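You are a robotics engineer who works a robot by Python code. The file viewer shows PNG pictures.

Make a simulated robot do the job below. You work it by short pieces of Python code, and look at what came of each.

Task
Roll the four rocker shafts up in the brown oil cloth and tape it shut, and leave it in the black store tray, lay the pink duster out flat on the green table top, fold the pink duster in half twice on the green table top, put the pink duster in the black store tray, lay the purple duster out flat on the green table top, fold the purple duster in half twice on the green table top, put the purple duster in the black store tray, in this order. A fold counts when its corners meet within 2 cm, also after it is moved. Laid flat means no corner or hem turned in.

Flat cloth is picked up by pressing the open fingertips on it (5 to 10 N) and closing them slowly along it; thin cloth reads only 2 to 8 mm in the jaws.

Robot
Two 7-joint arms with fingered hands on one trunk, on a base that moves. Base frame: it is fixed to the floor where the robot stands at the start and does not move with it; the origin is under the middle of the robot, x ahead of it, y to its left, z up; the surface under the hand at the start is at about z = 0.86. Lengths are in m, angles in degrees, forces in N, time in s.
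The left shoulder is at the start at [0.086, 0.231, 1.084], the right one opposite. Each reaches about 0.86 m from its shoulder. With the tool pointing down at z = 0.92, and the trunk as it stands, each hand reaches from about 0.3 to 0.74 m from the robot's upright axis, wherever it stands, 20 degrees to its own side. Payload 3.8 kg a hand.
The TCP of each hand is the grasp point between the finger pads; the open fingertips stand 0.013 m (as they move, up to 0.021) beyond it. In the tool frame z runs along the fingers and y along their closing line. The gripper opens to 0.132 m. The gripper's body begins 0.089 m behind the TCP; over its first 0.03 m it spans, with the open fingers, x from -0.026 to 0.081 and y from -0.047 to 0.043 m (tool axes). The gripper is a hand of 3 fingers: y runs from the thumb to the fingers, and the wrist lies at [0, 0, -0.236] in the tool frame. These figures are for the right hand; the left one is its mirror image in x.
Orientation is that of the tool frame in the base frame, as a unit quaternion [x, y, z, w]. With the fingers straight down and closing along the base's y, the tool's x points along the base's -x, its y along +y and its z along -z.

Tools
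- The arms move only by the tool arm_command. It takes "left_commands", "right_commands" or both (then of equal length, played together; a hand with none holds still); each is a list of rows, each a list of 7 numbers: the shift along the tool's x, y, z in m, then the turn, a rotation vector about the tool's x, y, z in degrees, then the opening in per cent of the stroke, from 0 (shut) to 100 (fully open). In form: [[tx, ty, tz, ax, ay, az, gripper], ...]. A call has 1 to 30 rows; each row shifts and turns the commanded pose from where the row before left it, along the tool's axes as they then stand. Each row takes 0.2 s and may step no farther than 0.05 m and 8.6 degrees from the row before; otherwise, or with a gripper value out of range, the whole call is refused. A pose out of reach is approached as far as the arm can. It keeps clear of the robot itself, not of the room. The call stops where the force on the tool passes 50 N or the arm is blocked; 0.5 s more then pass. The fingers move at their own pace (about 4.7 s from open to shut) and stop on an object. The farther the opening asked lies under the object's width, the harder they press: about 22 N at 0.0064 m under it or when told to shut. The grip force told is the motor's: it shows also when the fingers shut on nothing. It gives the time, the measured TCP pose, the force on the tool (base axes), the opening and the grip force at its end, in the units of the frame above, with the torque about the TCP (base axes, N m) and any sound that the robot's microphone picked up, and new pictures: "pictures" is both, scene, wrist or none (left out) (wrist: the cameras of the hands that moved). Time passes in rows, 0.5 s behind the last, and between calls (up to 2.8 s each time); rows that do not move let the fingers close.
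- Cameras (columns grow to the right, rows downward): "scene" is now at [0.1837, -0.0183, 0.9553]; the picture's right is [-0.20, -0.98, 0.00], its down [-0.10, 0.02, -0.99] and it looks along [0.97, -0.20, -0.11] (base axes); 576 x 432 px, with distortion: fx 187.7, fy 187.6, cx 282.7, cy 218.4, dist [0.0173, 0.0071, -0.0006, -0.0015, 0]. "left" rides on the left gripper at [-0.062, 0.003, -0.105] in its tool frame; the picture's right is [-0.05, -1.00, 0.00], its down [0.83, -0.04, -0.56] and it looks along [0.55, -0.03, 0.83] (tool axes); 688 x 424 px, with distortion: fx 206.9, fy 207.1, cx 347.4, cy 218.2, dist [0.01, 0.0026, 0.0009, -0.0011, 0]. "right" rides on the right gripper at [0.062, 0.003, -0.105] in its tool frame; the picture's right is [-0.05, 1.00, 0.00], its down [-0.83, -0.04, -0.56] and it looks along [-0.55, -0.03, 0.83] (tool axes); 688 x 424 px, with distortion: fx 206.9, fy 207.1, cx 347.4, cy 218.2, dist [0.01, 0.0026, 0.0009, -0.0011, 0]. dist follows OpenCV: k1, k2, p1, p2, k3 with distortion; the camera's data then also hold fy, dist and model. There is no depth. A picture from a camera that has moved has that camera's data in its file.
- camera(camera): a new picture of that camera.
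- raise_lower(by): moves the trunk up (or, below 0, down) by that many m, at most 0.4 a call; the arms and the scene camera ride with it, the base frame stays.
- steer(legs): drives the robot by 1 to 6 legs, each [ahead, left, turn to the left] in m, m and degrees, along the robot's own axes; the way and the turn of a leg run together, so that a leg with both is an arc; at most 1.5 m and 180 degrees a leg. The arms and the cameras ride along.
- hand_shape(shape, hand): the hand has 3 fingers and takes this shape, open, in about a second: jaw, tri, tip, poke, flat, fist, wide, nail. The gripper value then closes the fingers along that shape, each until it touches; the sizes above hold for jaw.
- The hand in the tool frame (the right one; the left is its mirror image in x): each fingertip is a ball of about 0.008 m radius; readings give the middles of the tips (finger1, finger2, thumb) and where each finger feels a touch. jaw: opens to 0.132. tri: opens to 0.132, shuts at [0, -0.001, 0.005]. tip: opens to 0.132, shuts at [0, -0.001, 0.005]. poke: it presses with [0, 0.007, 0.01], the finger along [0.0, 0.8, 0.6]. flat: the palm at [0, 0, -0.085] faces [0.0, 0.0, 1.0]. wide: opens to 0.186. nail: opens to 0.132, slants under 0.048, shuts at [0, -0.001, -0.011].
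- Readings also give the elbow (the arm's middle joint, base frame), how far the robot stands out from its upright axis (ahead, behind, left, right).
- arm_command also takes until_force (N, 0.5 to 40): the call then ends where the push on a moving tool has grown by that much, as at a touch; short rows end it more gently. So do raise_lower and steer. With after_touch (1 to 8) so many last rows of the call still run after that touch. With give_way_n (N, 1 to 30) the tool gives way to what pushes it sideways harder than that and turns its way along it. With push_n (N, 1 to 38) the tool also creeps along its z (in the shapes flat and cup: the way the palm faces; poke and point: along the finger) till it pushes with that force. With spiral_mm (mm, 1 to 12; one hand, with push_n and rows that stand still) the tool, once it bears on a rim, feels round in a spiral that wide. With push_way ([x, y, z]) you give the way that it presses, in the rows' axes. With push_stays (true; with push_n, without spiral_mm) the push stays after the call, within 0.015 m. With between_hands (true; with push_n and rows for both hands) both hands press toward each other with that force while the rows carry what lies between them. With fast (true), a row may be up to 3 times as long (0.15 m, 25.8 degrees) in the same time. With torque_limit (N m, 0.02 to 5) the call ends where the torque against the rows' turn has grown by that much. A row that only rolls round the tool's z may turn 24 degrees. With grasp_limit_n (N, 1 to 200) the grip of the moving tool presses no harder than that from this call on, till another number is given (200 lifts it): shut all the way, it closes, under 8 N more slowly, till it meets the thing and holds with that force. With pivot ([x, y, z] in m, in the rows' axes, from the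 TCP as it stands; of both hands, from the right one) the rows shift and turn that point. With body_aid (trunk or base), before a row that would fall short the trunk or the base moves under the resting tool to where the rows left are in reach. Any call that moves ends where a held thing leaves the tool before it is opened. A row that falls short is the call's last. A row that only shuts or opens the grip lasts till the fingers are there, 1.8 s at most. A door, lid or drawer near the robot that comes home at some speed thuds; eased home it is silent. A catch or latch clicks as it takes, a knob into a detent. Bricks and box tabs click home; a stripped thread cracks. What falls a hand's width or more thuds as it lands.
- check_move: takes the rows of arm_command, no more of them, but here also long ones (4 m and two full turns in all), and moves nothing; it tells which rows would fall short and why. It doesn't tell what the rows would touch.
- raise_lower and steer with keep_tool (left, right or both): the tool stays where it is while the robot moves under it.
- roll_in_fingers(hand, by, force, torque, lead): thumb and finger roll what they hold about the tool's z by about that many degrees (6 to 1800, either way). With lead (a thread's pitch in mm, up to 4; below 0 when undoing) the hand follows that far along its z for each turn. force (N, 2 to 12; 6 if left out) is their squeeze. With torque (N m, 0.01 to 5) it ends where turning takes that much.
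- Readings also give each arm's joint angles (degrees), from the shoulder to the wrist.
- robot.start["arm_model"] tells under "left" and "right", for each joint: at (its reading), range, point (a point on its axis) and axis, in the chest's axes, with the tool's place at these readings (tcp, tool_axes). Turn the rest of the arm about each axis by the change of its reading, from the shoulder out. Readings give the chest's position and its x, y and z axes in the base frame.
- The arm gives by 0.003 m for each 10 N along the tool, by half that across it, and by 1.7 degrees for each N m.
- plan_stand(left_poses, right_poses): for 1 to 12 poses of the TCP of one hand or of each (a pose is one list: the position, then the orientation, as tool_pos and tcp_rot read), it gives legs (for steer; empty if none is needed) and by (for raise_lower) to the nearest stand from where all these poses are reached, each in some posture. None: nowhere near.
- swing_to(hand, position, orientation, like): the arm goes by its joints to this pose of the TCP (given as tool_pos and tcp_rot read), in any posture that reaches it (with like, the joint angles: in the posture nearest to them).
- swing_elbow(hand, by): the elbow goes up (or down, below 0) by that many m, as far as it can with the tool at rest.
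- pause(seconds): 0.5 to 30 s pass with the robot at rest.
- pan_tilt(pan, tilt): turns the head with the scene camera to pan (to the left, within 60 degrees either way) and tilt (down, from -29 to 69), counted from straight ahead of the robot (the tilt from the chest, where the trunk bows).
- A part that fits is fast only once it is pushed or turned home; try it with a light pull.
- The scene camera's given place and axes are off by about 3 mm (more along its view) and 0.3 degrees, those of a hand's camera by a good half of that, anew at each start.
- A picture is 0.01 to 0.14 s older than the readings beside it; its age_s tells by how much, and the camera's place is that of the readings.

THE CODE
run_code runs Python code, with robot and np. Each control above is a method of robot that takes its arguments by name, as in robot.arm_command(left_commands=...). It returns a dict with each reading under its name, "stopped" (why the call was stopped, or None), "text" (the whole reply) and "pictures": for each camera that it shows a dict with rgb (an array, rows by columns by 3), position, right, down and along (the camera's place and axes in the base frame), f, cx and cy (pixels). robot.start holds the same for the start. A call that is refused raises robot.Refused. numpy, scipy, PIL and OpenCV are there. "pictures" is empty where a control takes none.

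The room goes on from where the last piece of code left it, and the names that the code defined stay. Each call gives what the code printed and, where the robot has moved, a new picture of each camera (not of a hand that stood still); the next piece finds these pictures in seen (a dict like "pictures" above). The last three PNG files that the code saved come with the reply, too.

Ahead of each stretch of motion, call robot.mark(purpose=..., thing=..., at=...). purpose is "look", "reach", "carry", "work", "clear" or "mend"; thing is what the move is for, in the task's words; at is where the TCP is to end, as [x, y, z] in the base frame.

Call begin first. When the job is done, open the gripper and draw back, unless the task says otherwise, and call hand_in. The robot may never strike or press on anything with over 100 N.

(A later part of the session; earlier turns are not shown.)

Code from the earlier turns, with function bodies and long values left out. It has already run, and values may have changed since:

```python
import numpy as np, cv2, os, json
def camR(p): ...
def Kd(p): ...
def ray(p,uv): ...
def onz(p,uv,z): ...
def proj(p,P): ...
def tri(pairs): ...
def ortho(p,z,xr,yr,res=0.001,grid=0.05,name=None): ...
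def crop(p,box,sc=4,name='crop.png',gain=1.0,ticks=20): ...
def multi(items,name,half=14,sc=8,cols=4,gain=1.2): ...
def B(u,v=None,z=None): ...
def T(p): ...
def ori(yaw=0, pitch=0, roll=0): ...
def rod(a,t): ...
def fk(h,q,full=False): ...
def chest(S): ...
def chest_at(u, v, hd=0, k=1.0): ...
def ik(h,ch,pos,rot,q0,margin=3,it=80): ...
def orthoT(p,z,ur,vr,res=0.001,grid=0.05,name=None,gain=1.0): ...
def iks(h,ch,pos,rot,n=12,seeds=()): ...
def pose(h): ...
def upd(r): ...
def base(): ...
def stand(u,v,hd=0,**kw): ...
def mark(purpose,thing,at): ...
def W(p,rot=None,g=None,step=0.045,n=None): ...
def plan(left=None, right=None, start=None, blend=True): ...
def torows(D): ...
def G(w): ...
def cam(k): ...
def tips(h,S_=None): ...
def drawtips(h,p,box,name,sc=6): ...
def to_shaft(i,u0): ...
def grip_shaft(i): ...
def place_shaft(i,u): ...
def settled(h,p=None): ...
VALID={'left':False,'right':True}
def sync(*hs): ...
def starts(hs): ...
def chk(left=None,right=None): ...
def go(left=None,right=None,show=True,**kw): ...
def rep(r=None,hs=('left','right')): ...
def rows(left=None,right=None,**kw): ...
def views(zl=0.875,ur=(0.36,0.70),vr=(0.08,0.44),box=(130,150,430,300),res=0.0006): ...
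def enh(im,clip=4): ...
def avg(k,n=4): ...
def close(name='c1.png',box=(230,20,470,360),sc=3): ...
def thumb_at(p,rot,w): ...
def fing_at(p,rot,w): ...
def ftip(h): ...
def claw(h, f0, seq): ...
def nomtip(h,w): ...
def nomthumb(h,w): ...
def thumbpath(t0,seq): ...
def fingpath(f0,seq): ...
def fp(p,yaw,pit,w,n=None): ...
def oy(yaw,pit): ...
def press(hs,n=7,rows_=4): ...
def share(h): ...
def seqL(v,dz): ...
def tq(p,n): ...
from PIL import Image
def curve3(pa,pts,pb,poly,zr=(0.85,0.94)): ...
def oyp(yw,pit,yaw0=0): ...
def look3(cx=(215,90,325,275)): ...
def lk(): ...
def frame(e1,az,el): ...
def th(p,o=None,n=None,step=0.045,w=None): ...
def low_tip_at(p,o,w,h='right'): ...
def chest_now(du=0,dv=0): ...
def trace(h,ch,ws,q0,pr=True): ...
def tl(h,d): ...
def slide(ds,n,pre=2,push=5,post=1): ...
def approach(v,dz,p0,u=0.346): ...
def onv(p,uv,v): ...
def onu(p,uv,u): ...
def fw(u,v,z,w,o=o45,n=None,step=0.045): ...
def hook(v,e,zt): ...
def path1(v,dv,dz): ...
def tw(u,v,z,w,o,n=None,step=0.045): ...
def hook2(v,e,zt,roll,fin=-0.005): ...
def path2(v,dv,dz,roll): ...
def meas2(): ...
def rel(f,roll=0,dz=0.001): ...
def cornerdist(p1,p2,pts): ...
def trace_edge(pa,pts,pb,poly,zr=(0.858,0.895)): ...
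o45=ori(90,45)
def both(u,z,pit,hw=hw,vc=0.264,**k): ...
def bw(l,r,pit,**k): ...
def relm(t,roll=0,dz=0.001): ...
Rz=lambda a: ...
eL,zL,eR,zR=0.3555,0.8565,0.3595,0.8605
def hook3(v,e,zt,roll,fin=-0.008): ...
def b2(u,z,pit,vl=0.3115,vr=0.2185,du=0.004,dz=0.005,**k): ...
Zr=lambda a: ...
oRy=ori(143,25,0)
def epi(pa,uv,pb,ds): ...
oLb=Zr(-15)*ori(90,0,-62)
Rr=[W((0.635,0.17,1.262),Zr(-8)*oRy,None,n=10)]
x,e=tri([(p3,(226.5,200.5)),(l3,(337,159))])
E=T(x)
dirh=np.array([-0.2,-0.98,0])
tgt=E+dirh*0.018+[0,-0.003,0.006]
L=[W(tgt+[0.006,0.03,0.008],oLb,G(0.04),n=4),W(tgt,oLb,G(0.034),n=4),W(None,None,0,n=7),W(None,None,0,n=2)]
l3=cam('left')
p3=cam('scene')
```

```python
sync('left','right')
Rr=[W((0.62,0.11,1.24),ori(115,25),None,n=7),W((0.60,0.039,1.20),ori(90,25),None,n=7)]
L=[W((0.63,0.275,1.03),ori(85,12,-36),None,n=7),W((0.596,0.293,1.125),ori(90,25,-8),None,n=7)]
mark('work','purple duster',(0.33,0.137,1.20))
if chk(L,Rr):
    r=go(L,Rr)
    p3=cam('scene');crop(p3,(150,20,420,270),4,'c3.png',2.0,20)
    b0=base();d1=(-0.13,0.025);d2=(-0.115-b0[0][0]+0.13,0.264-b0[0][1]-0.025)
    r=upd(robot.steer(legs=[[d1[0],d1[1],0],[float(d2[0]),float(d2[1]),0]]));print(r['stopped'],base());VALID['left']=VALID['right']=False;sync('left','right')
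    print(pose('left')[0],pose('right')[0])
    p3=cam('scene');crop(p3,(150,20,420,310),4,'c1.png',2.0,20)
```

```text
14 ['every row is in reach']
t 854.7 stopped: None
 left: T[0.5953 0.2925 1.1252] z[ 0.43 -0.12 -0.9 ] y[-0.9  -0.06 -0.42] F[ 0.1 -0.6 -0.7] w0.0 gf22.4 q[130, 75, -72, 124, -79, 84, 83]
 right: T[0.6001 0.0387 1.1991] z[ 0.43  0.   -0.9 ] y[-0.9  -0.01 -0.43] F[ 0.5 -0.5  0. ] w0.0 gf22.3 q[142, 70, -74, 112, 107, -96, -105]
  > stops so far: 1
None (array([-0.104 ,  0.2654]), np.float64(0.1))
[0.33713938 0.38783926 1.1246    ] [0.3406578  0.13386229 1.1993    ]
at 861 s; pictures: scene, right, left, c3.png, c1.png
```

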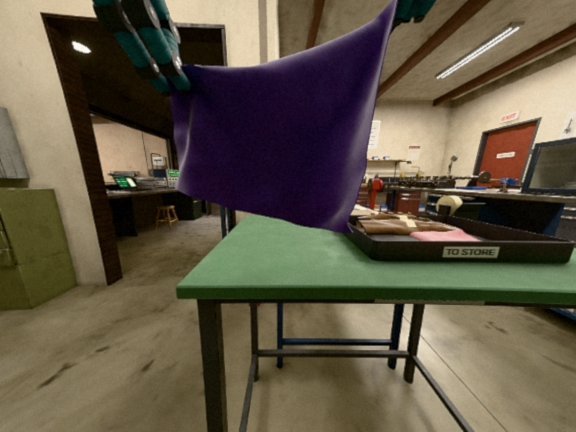

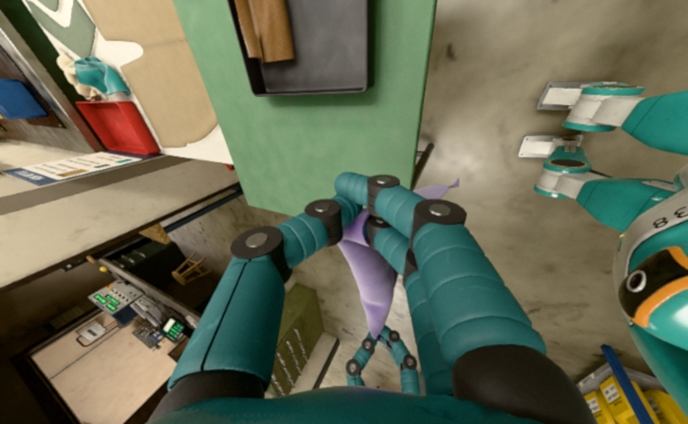

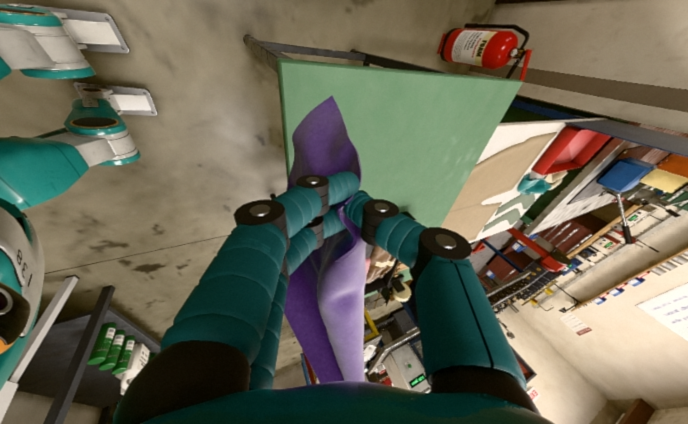

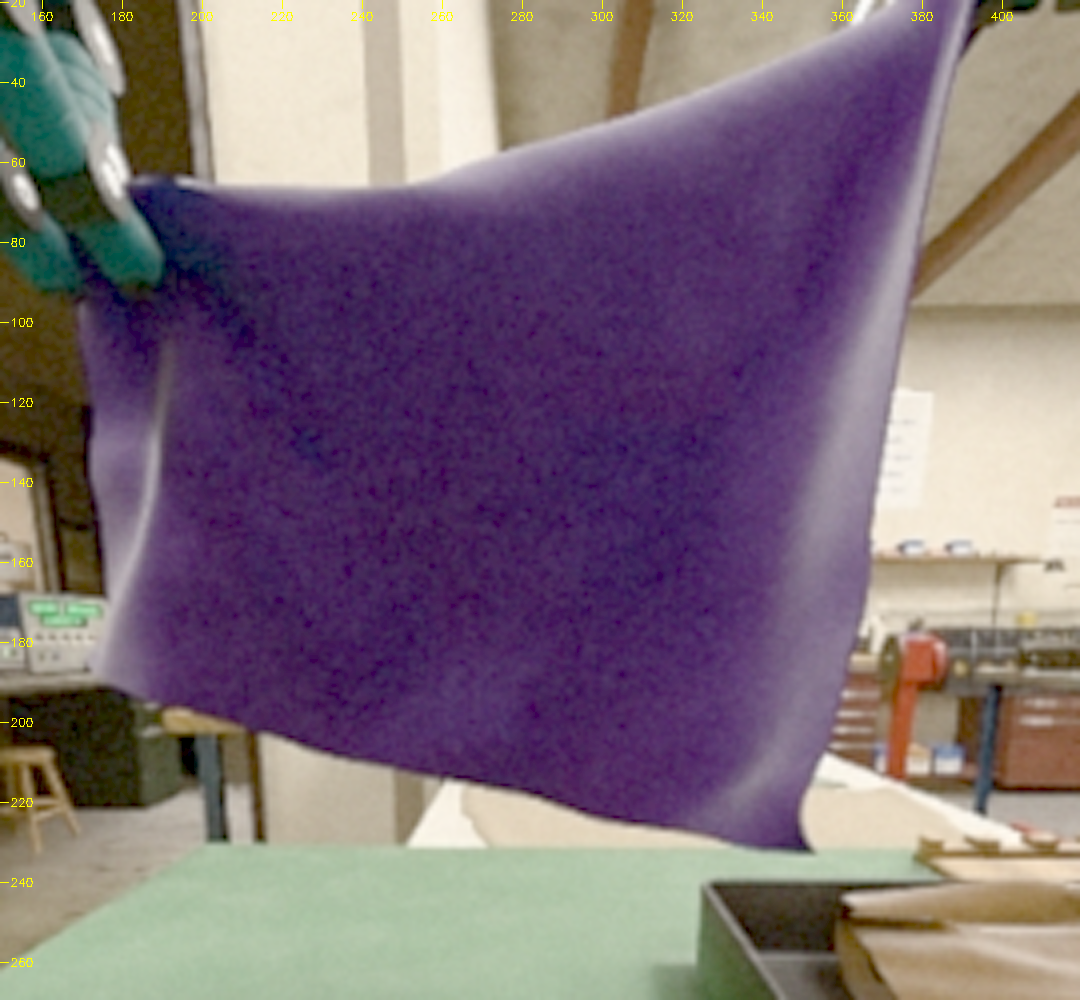

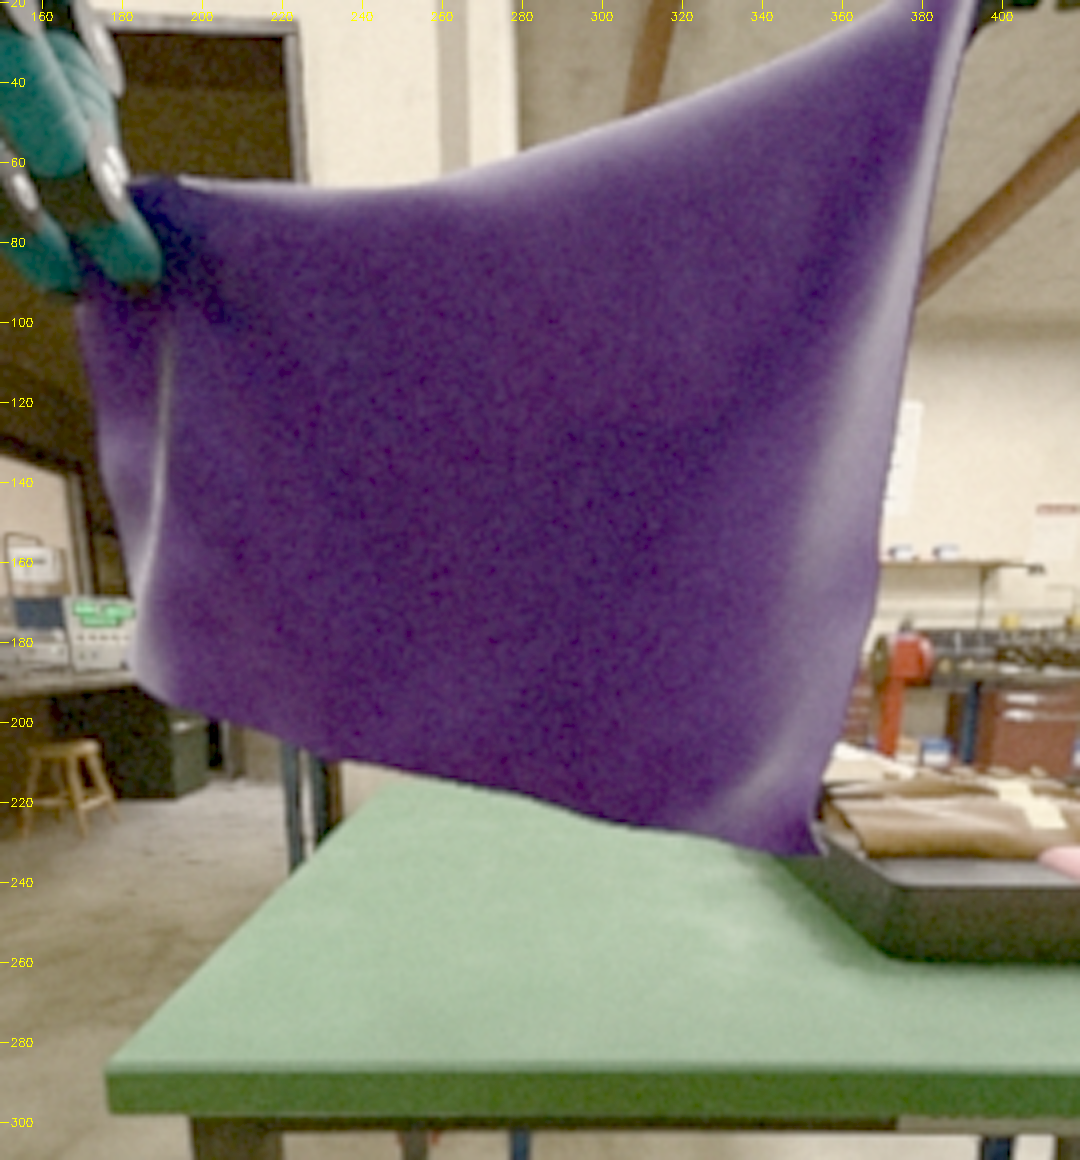

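```python
sync('left','right')
def pr(u,z,phi,pit,vl=0.380,vr=0.137,d=0.118,**k):
    a=np.radians(phi)
    return W((u,vl,z),ori(90,pit),**k),W((u+0.004+d*np.cos(a),vr,z+0.004+d*np.sin(a)),ori(90,pit),**k)
LR=[pr(0.325,1.03,90,28,n=4),pr(0.325,0.93,90,30,n=4),pr(0.36,0.915,72,26,n=4),pr(0.40,0.905,45,20,n=5),pr(0.428,0.895,15,15,n=6)]
L=[a for a,b in LR];Rr=[b for a,b in LR]
mark('work','purple duster',(0.56,0.137,0.90))
if chk(L,Rr):
    r=go(L,Rr)
    A=views(0.862,(0.30,0.64),(0.08,0.44),(150,170,420,340))
```

```text
23 ['every row is in reach']
t 867.4 stopped: None
 left: T[0.4269 0.3795 0.8953] z[ 0.26 -0.   -0.97] y[-0.97  0.   -0.26] F[-0.1 -0.5 -0.6] w0.0 gf21.5 q[110, 56, -89, 106, -98, 72, 76]
 right: T[0.5455 0.1379 0.9304] z[ 0.26 -0.   -0.97] y[-0.97 -0.   -0.26] F[ 0.1 -0.5 -0.1] w0.0 gf21.7 q[112, 48, -86, 74, 90, -74, -128]
  > stops so far: 1
at 868 s; pictures: scene, right, left, o.png, c3.png
```

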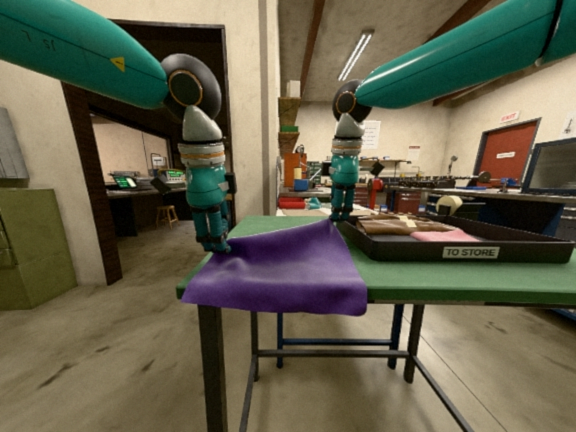

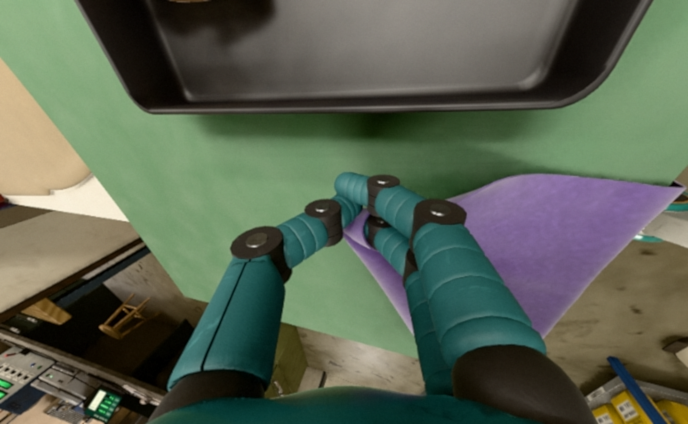

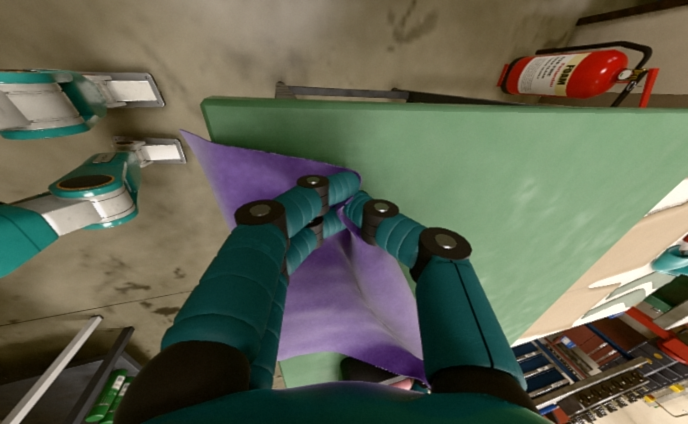

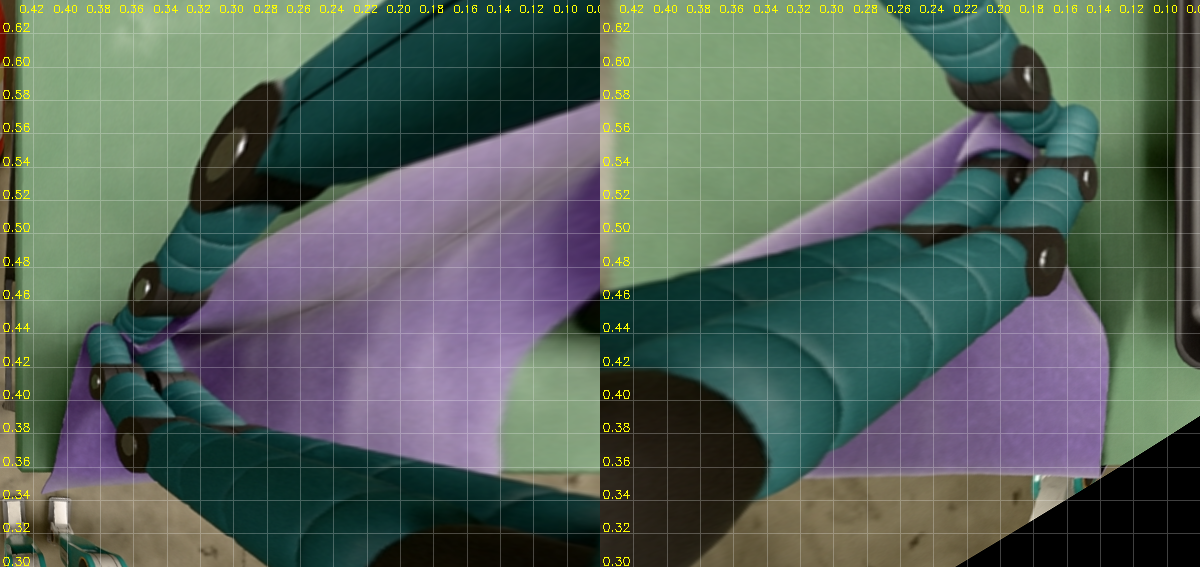

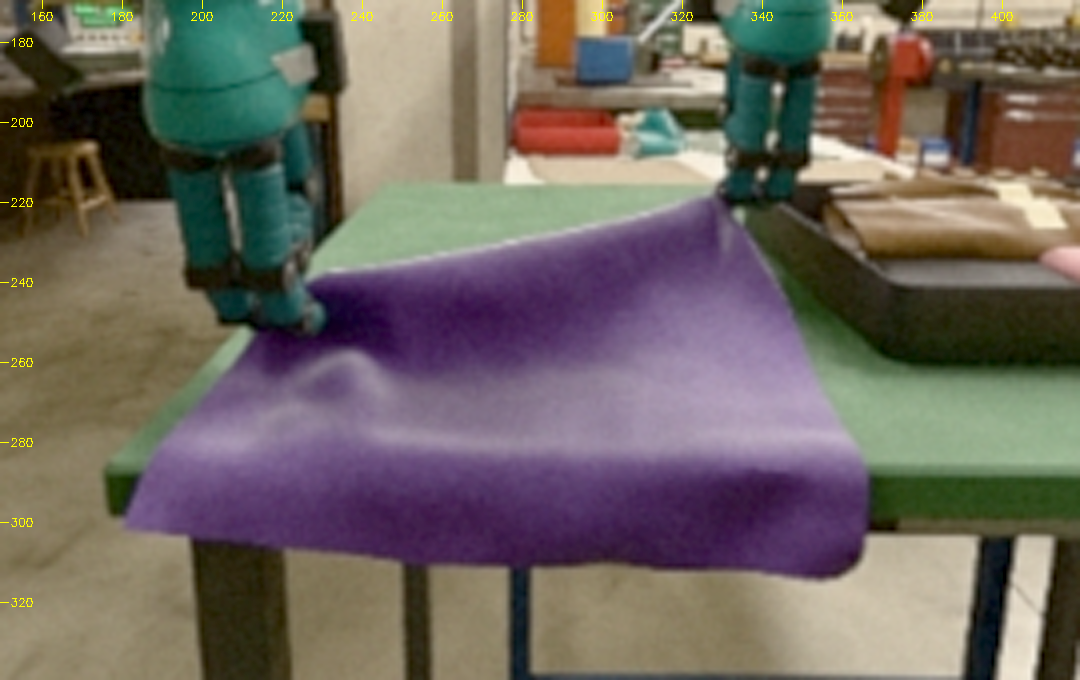

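```python
L=[W((0.434,0.373,0.884),ori(90,8),None,n=6)];Rr=[W((0.577,0.139,0.890),ori(90,12),None,n=6)]
if chk(L,Rr):
    r=go(L,Rr)
    A=views(0.862,(0.30,0.64),(0.08,0.44),(150,170,420,340))
```

```text
6 ['every row is in reach']
t 870.3 stopped: None
 left: T[0.4328 0.3728 0.8839] z[ 0.13 -0.   -0.99] y[-0.99  0.   -0.13] F[ 0.  -0.2  0.1] w0.0 gf22.2 q[109, 53, -88, 97, -90, 74, 68]
 right: T[0.5758 0.1394 0.8904] z[ 0.21 -0.   -0.98] y[-0.98 -0.   -0.21] F[-0.  -0.4 -0.1] w0.0 gf21.7 q[109, 40, -88, 58, 92, -72, -138]
  > stops so far: 1
at 870 s; pictures: scene, right, left, o.png, c3.png
```

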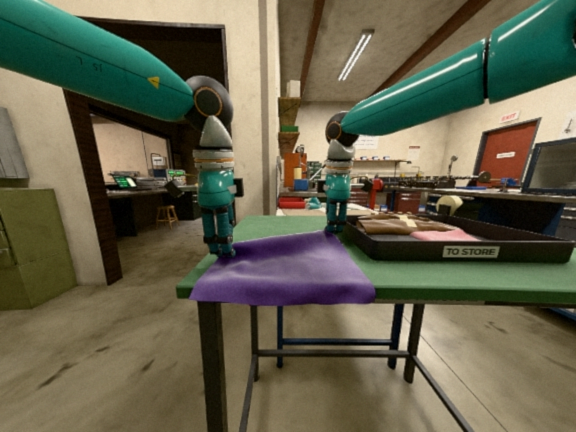

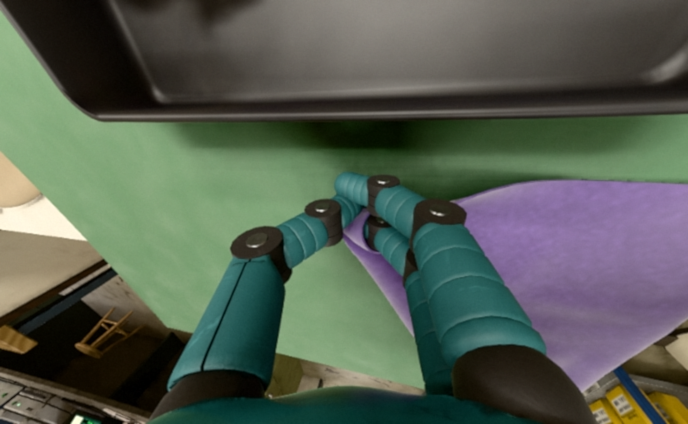

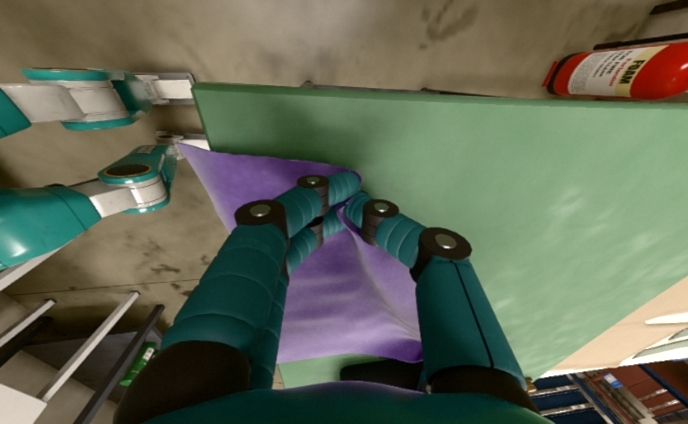

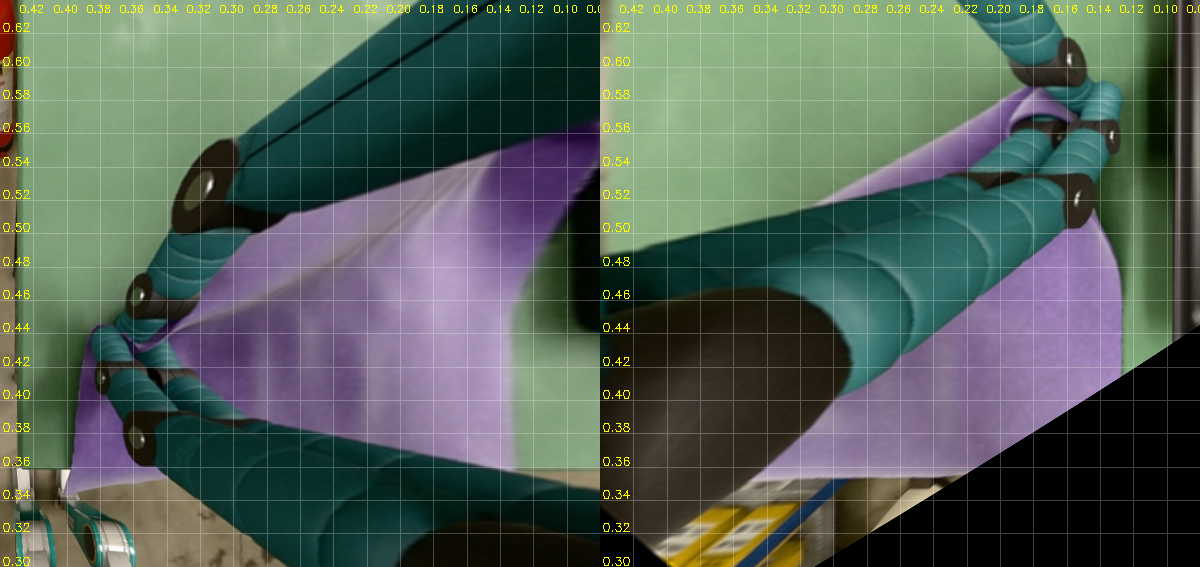

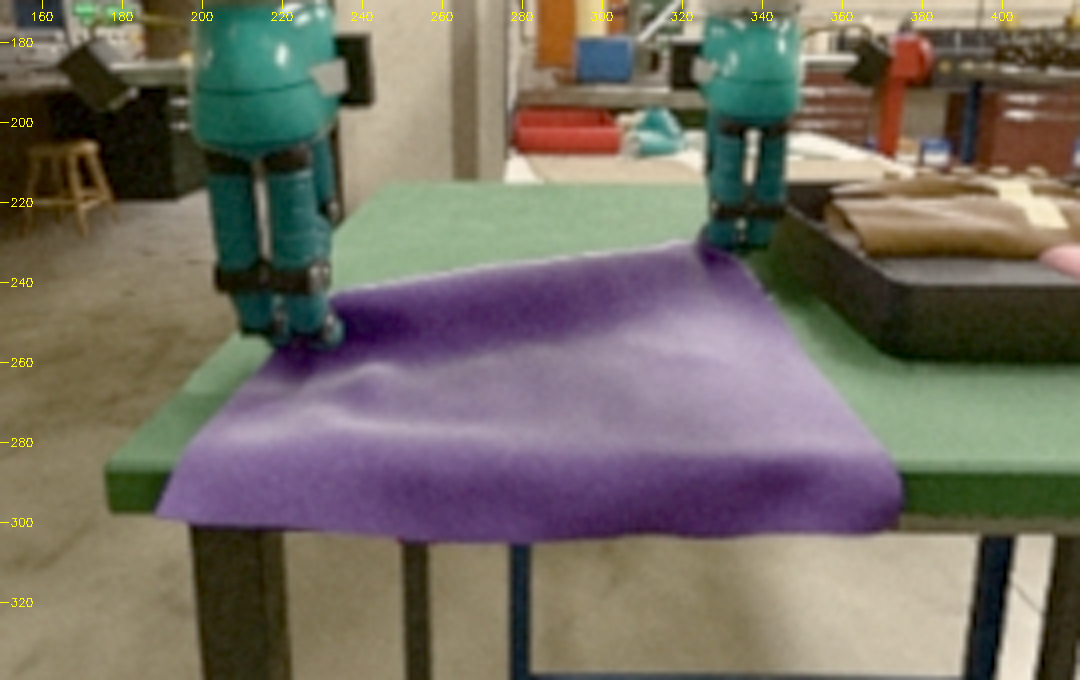

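```python
vL,vR=0.383,0.147
L=[W((0.434,0.373,0.882),None,None,n=3),W((0.440,0.373,0.883),ori(90,4),G(0.04),n=6),W((0.435,0.375,0.925),ori(90,10),G(0.06),n=3),W((0.37,vL,0.945),ori(90,32),G(0.066)),fw(eL-0.046,vL,zL+0.04,0.066,o45),fw(eL-0.046,vL,zL+0.014,0.066,o45,n=2)]
Rr=[W((0.583,0.140,0.886),None,None,n=3),W((0.587,0.140,0.887),ori(90,8),G(0.04),n=6),W((0.575,0.142,0.935),ori(90,14),G(0.06),n=3),W((0.42,vR,0.955),ori(90,32),G(0.066)),fw(eR-0.046,vR,zR+0.04,0.066,o45),fw(eR-0.046,vR,zR+0.014,0.066,o45,n=2)]
mark('reach','purple duster',(0.35,vR,0.88))
if chk(L,Rr):
    r=go(L,Rr)
    A={k:cam(k) for k in('scene','left','right')}
    a=crop(A['left'],(250,100,410,300),4,None,1.5,20);b=crop(A['right'],(290,100,450,300),4,None,1.5,20)
    Image.fromarray(np.hstack([a,b])).save('c1.png');crop(A['scene'],(150,200,420,340),4,'c3.png',1.5,20)
```

```text
20 ['every row is in reach']
t 878.2 stopped: None
 left: T[0.3346 0.3838 0.903 ] z[ 0.71 -0.   -0.71] y[-0.71 -0.   -0.71] F[-0.1 -0.7 -0.2] w0.0651 gf0.1 q[154, 28, -145, 143, -148, 59, 166]
 right: T[0.3379 0.1473 0.9074] z[ 0.71  0.   -0.71] y[-0.71 -0.   -0.71] F[ 0.3 -0.8 -0.2] w0.0651 gf0.1 q[154, 31, -145, 144, 33, -59, -17]
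  > stops so far: 1
at 878 s; pictures: scene, right, left, c1.png, c3.png
```

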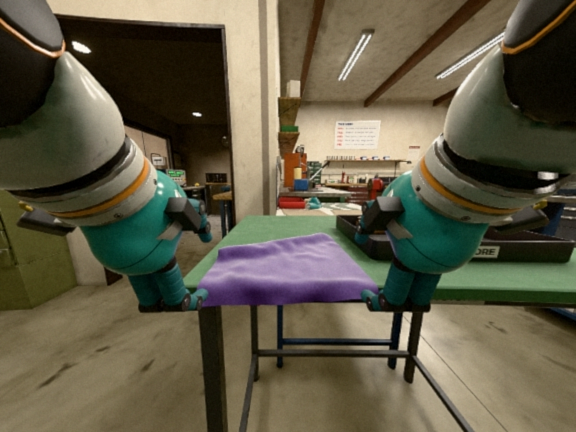

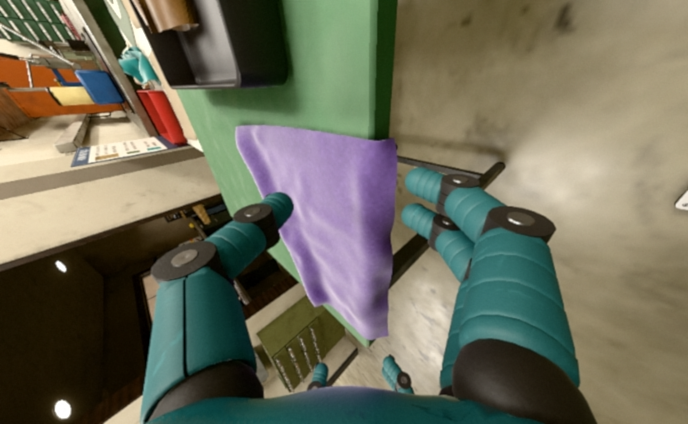

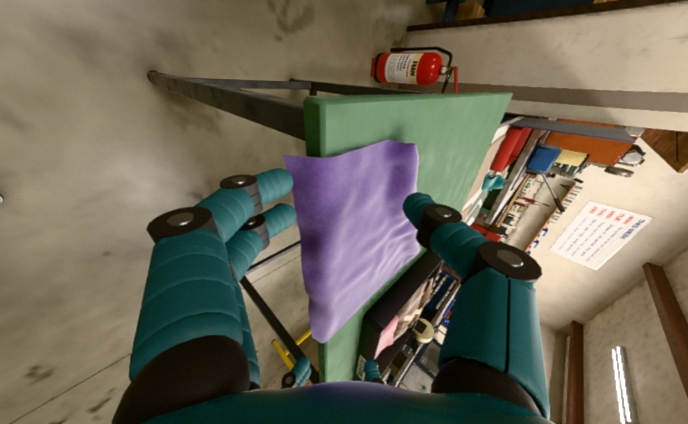

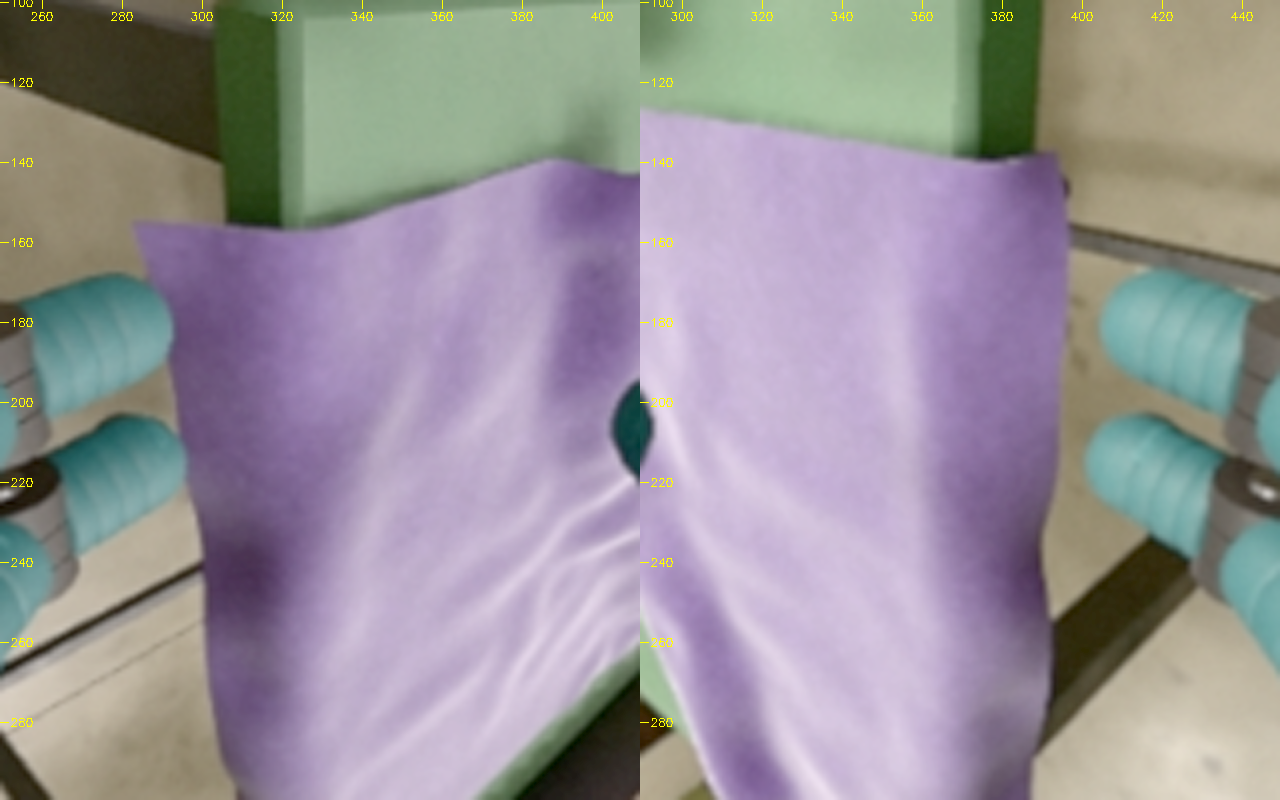

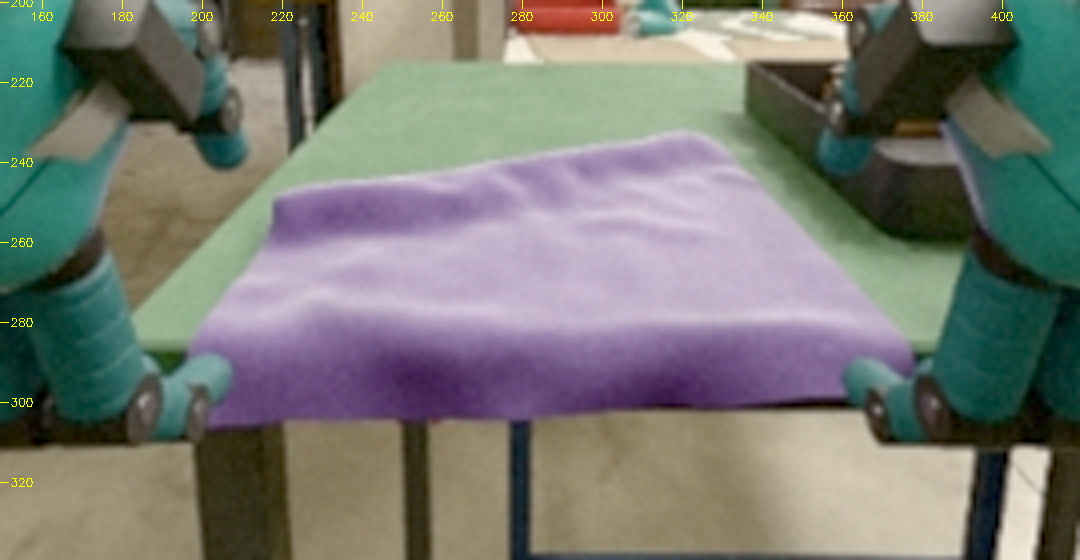

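```python
l,q,p=A['left'],A['right'],A['scene']
crop(l,(290,300,370,370),8,'c1.png',1.5,10);crop(q,(340,300,420,370),8,'c2.png',1.5,10)
for z in(0.838,0.845,0.852): print(z,T(onz(l,(283,155),z)).round(3),T(onz(l,(294,200),z)).round(3),'|',T(onz(q,(393,138),z+0.004)).round(3),T(onz(q,(396,180),z+0.004)).round(3))
print('edge',onu(l,(320,157),eL).round(4),onu(q,(374,139),eR).round(4))
x,e=tri([(l,(283,155)),(q,(387,334))]);print(T(x),e)
x,e=tri([(q,(393,138)),(l,(313,336))]);print(T(x),e)
```

```text
0.838 [0.334 0.398 0.838] [0.339 0.359 0.838] | [0.354 0.122 0.842] [0.348 0.154 0.842]
0.845 [0.33  0.4   0.845] [0.335 0.363 0.845] | [0.349 0.12  0.849] [0.344 0.151 0.849]
0.852 [0.326 0.403 0.852] [0.331 0.368 0.852] | [0.344 0.118 0.856] [0.339 0.147 0.856]
edge [0.3555 0.3963 0.8533] [0.3595 0.1206 0.8573]
[0.33999837 0.39605662 0.83519889] [0.0041, 0.0041]
[0.35119868 0.12249961 0.83896609] [0.0038, 0.0038]
at 878 s; pictures: c1.png, c2.png
```

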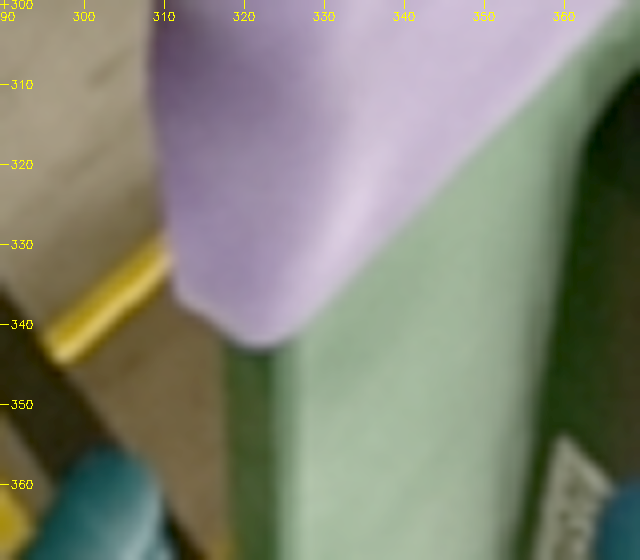

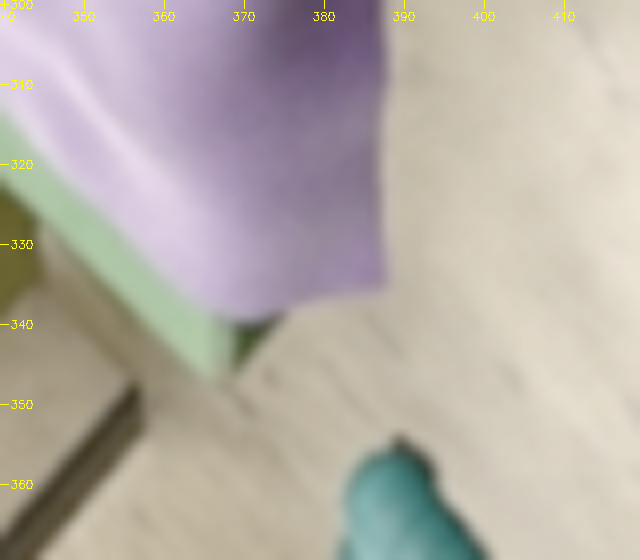

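```python
def hook4(v,e,zt,roll=0,zc=-0.027,out=0.010):
    o=ori(90,45,roll)
    return [fw(e-0.044,v,zt-0.020,0.066,o,n=2),fw(e-0.028,v,zt+zc-0.012,0.066,o,n=2),fw(e-0.0095,v,zt+zc-0.009,0.062,o,n=2),fw(e-0.0095,v,zt+zc,0.056,o,n=2),
            fw(e-0.0095-0.6*out,v,zt+zc+0.007,0.048,o,n=2),fw(e-0.0095-out,v,zt-0.011,0.038,o,n=2),fw(e-0.0095-0.8*out,v,zt-0.003,0.028,o,n=2),
            fw(e-0.0105,v,zt+0.003,0.018,o,n=2),fw(e-0.009,v,zt+0.007,0.0,o,n=4),W(None,None,0,n=2)]
L=hook4(0.379,eL,zL,0,-0.028,0.006);Rr=hook4(0.141,eR,zR,0,-0.026,0.010)
if chk(L,Rr):
    r=go(L,Rr)
    A={k:cam(k) for k in('scene','left','right')}
    a=crop(A['left'],(290,135,410,295),5,None,1.5,20);b=crop(A['right'],(290,135,410,295),5,None,1.5,20)
    Image.fromarray(np.hstack([a,b])).save('c1.png');crop(A['scene'],(150,200,420,340),4,'c3.png',1.5,20)
```

```text
22 ['every row is in reach']
t 883.0 stopped: None
 left: T[0.3483 0.3794 0.8731] z[ 0.71 -0.   -0.71] y[-0.71  0.   -0.71] F[ 0.  -0.6 -0.6] w0.0 gf22.2 q[129, 46, -125, 140, -147, 76, 140]
 right: T[0.3517 0.1409 0.8763] z[ 0.71  0.   -0.71] y[-0.71 -0.   -0.71] F[ 0.4 -0.9  0. ] w0.0 gf21.6 q[132, 47, -129, 141, 32, -73, -39]
  > stops so far: 1
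at 883 s; pictures: scene, right, left, c1.png, c3.png
```

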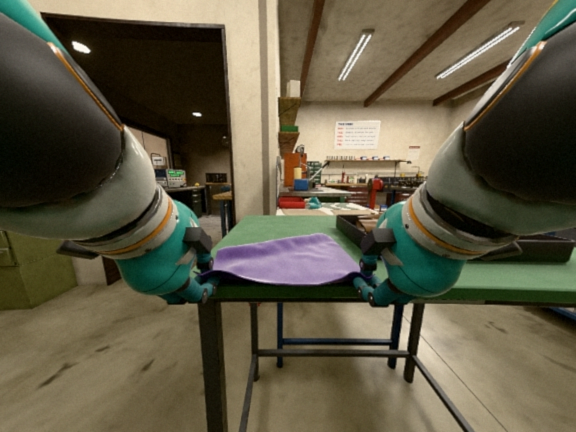

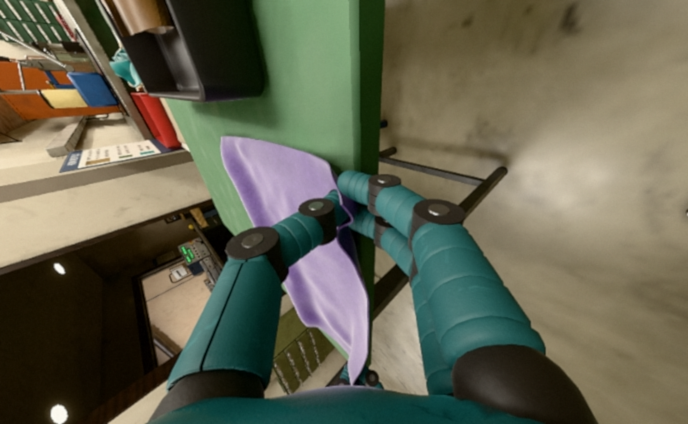

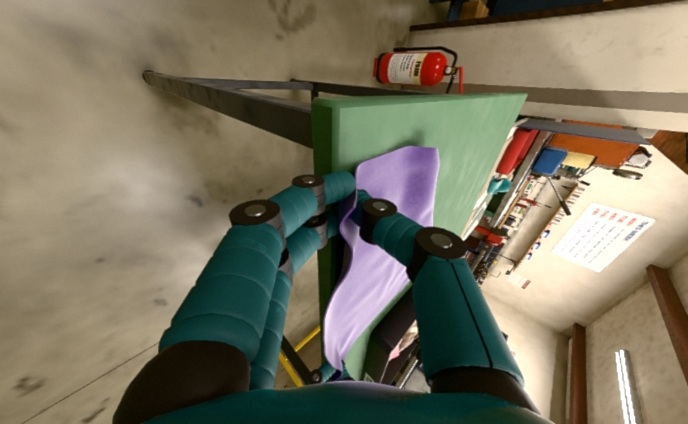

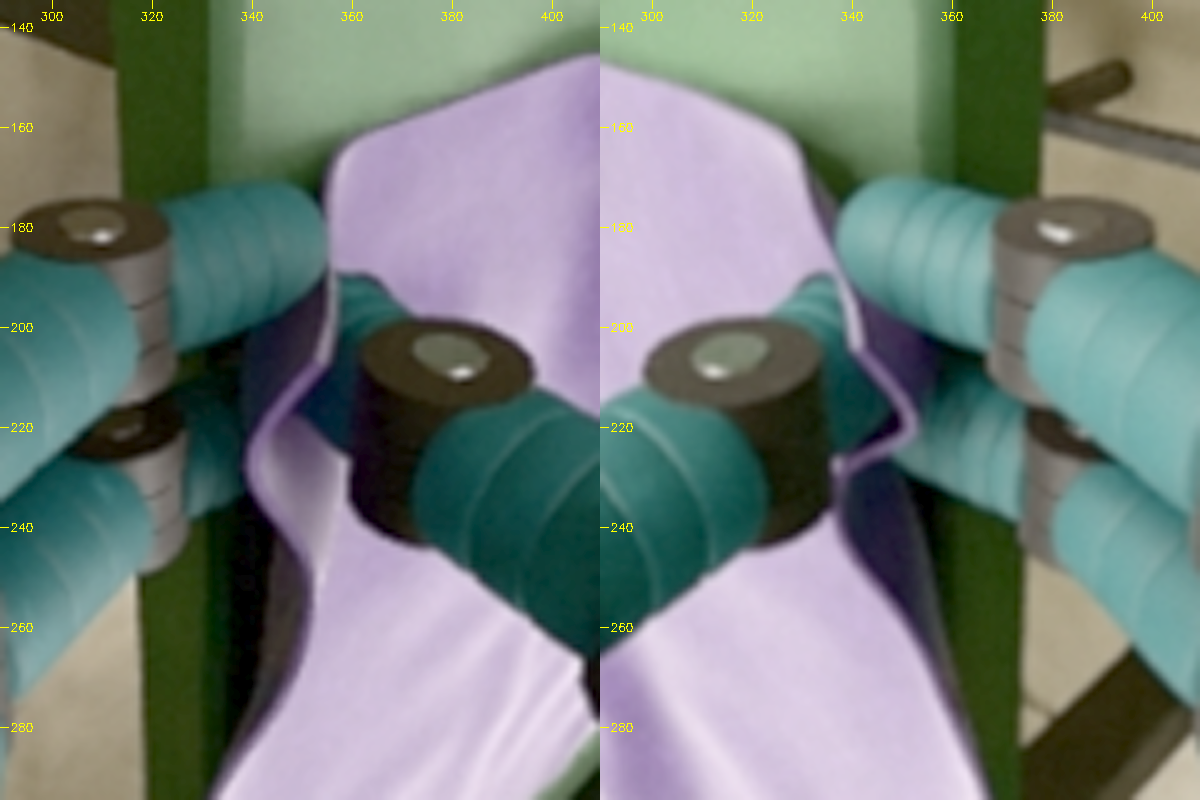

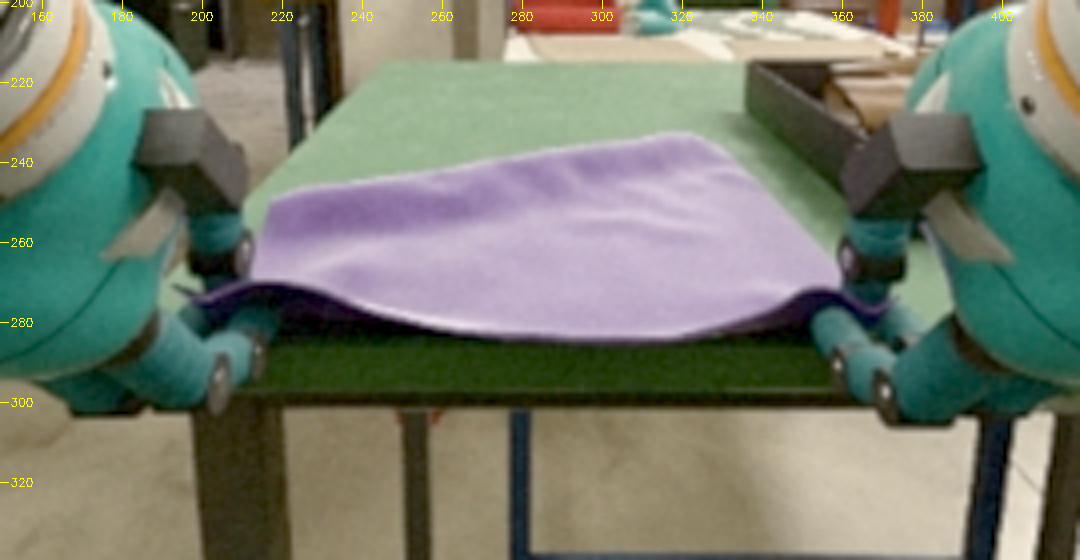

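```python
hw=0.118
LR=[both(0.362,0.93,38,hw=hw,vc=0.262,step=0.03),both(0.372,1.03,30,hw=hw,step=0.04),both(0.362,1.175,30,hw=hw,step=0.04)]
L=[a for a,b in LR];Rr=[b for a,b in LR]
mark('work','purple duster',(0.362,0.146,1.175))
if chk(L,Rr):
    r=go(L,Rr)
    p=cam('scene');crop(p,(140,20,440,310),3,'c1.png',1.9,20)
```

```text
9 ['every row is in reach']
t 885.8 stopped: None
 left: T[0.3586 0.3824 1.1713] z[ 0.5  -0.   -0.87] y[-0.87  0.   -0.5 ] F[ 0.2 -0.6 -0.6] w0.0 gf22.2 q[153, 69, -93, 116, -76, 82, 77]
 right: T[0.3616 0.1471 1.1747] z[ 0.5   0.   -0.87] y[-0.87 -0.   -0.5 ] F[ 0.2 -0.4 -0.1] w0.0 gf22.2 q[151, 70, -92, 116, 104, -83, -104]
  > stops so far: 1
at 887 s; pictures: scene, right, left, c1.png
```

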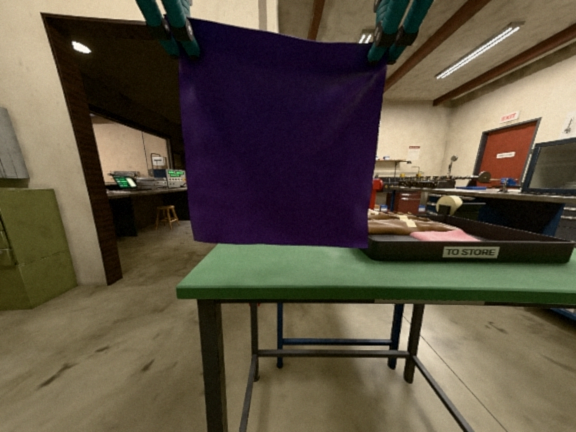

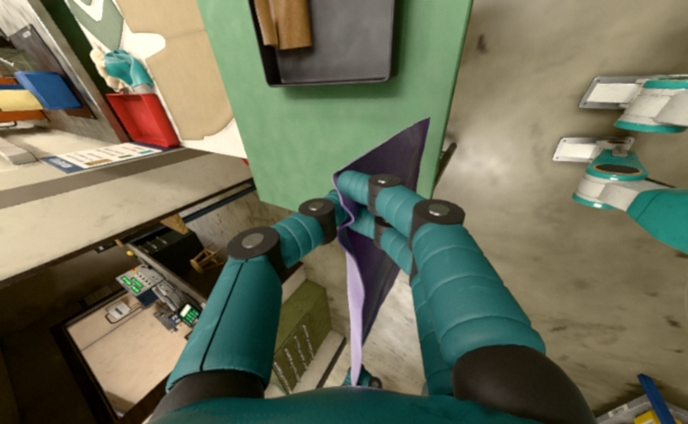

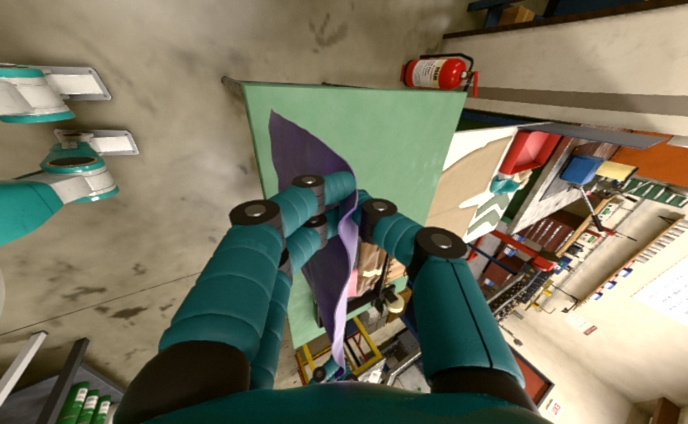

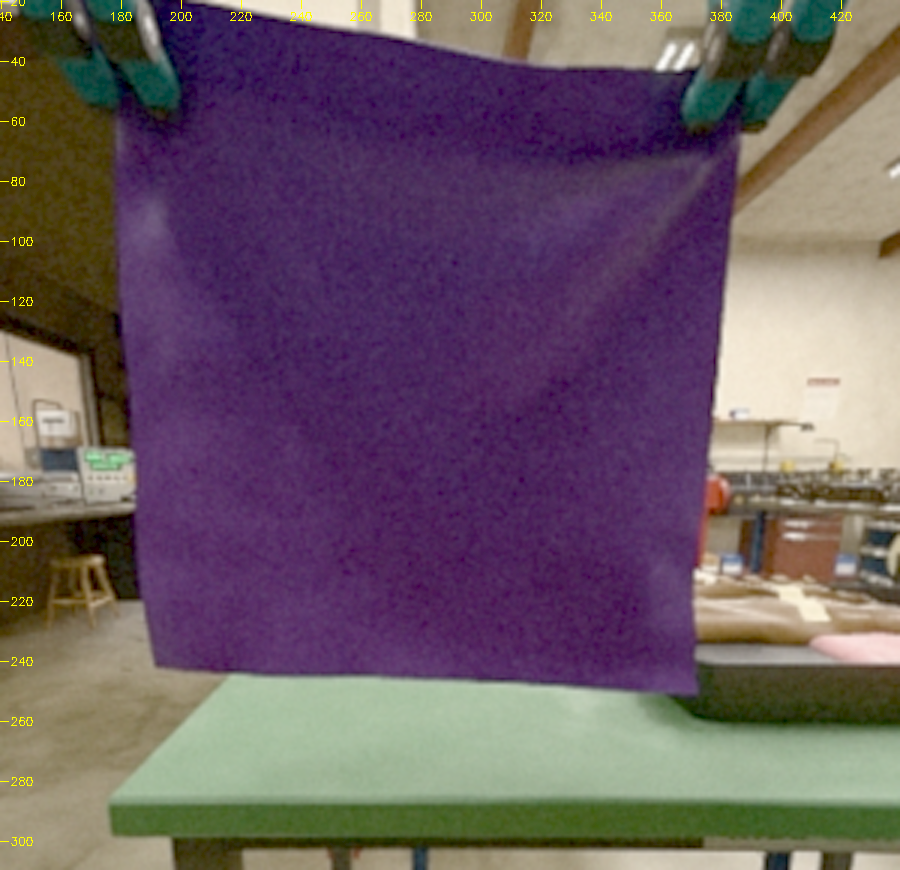

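```python
def pr2(u,z,phi,pit,d=0.016,vl=0.382,vr=0.147,**k):
    a=np.radians(phi)
    return W((u-0.004-d*np.cos(a),vl,z-0.004-d*np.sin(a)),ori(90,pit),**k),W((u,vr,z),ori(90,pit),**k)
LR=[pr2(0.33,1.13,90,30,step=0.04),pr2(0.33,1.03,90,28,step=0.04),pr2(0.365,0.965,80,22,step=0.03),pr2(0.425,0.925,30,10,step=0.025)]
L=[a for a,b in LR];Rr=[b for a,b in LR]
mark('work','purple duster',(0.622,0.147,0.884))
if chk(L,Rr):
    r=go(L,Rr)
    b0=base();r=stand(b0[0][0]+0.145,b0[0][1],b0[1]);VALID['left']=VALID['right']=False;sync('left','right')
    print(pose('left')[0],pose('right')[0])
    A=views(0.860,(0.33,0.70),(0.08,0.44),(90,180,480,400))
```

```text
11 ['every row is in reach']
t 890.6 stopped: None
 left: T[0.4071 0.3817 0.9132] z[ 0.17 -0.   -0.98] y[-0.98  0.   -0.17] F[-0.2 -0.8 -0.5] w0.0 gf22.3 q[125, 57, -104, 106, -84, 64, 73]
 right: T[0.4255 0.1474 0.9251] z[ 0.17 -0.   -0.98] y[-0.98 -0.   -0.17] F[ 0.1 -0.7 -0.4] w0.0 gf22.0 q[124, 57, -102, 102, 98, -67, -111]
  > stops so far: 1
base (array([0.0443, 0.268 ]), np.float64(-0.1))
[0.56230701 0.38135558 0.9108    ] [0.57927265 0.14688098 0.922     ]
at 893 s; pictures: scene, right, left, o.png, c3.png
```

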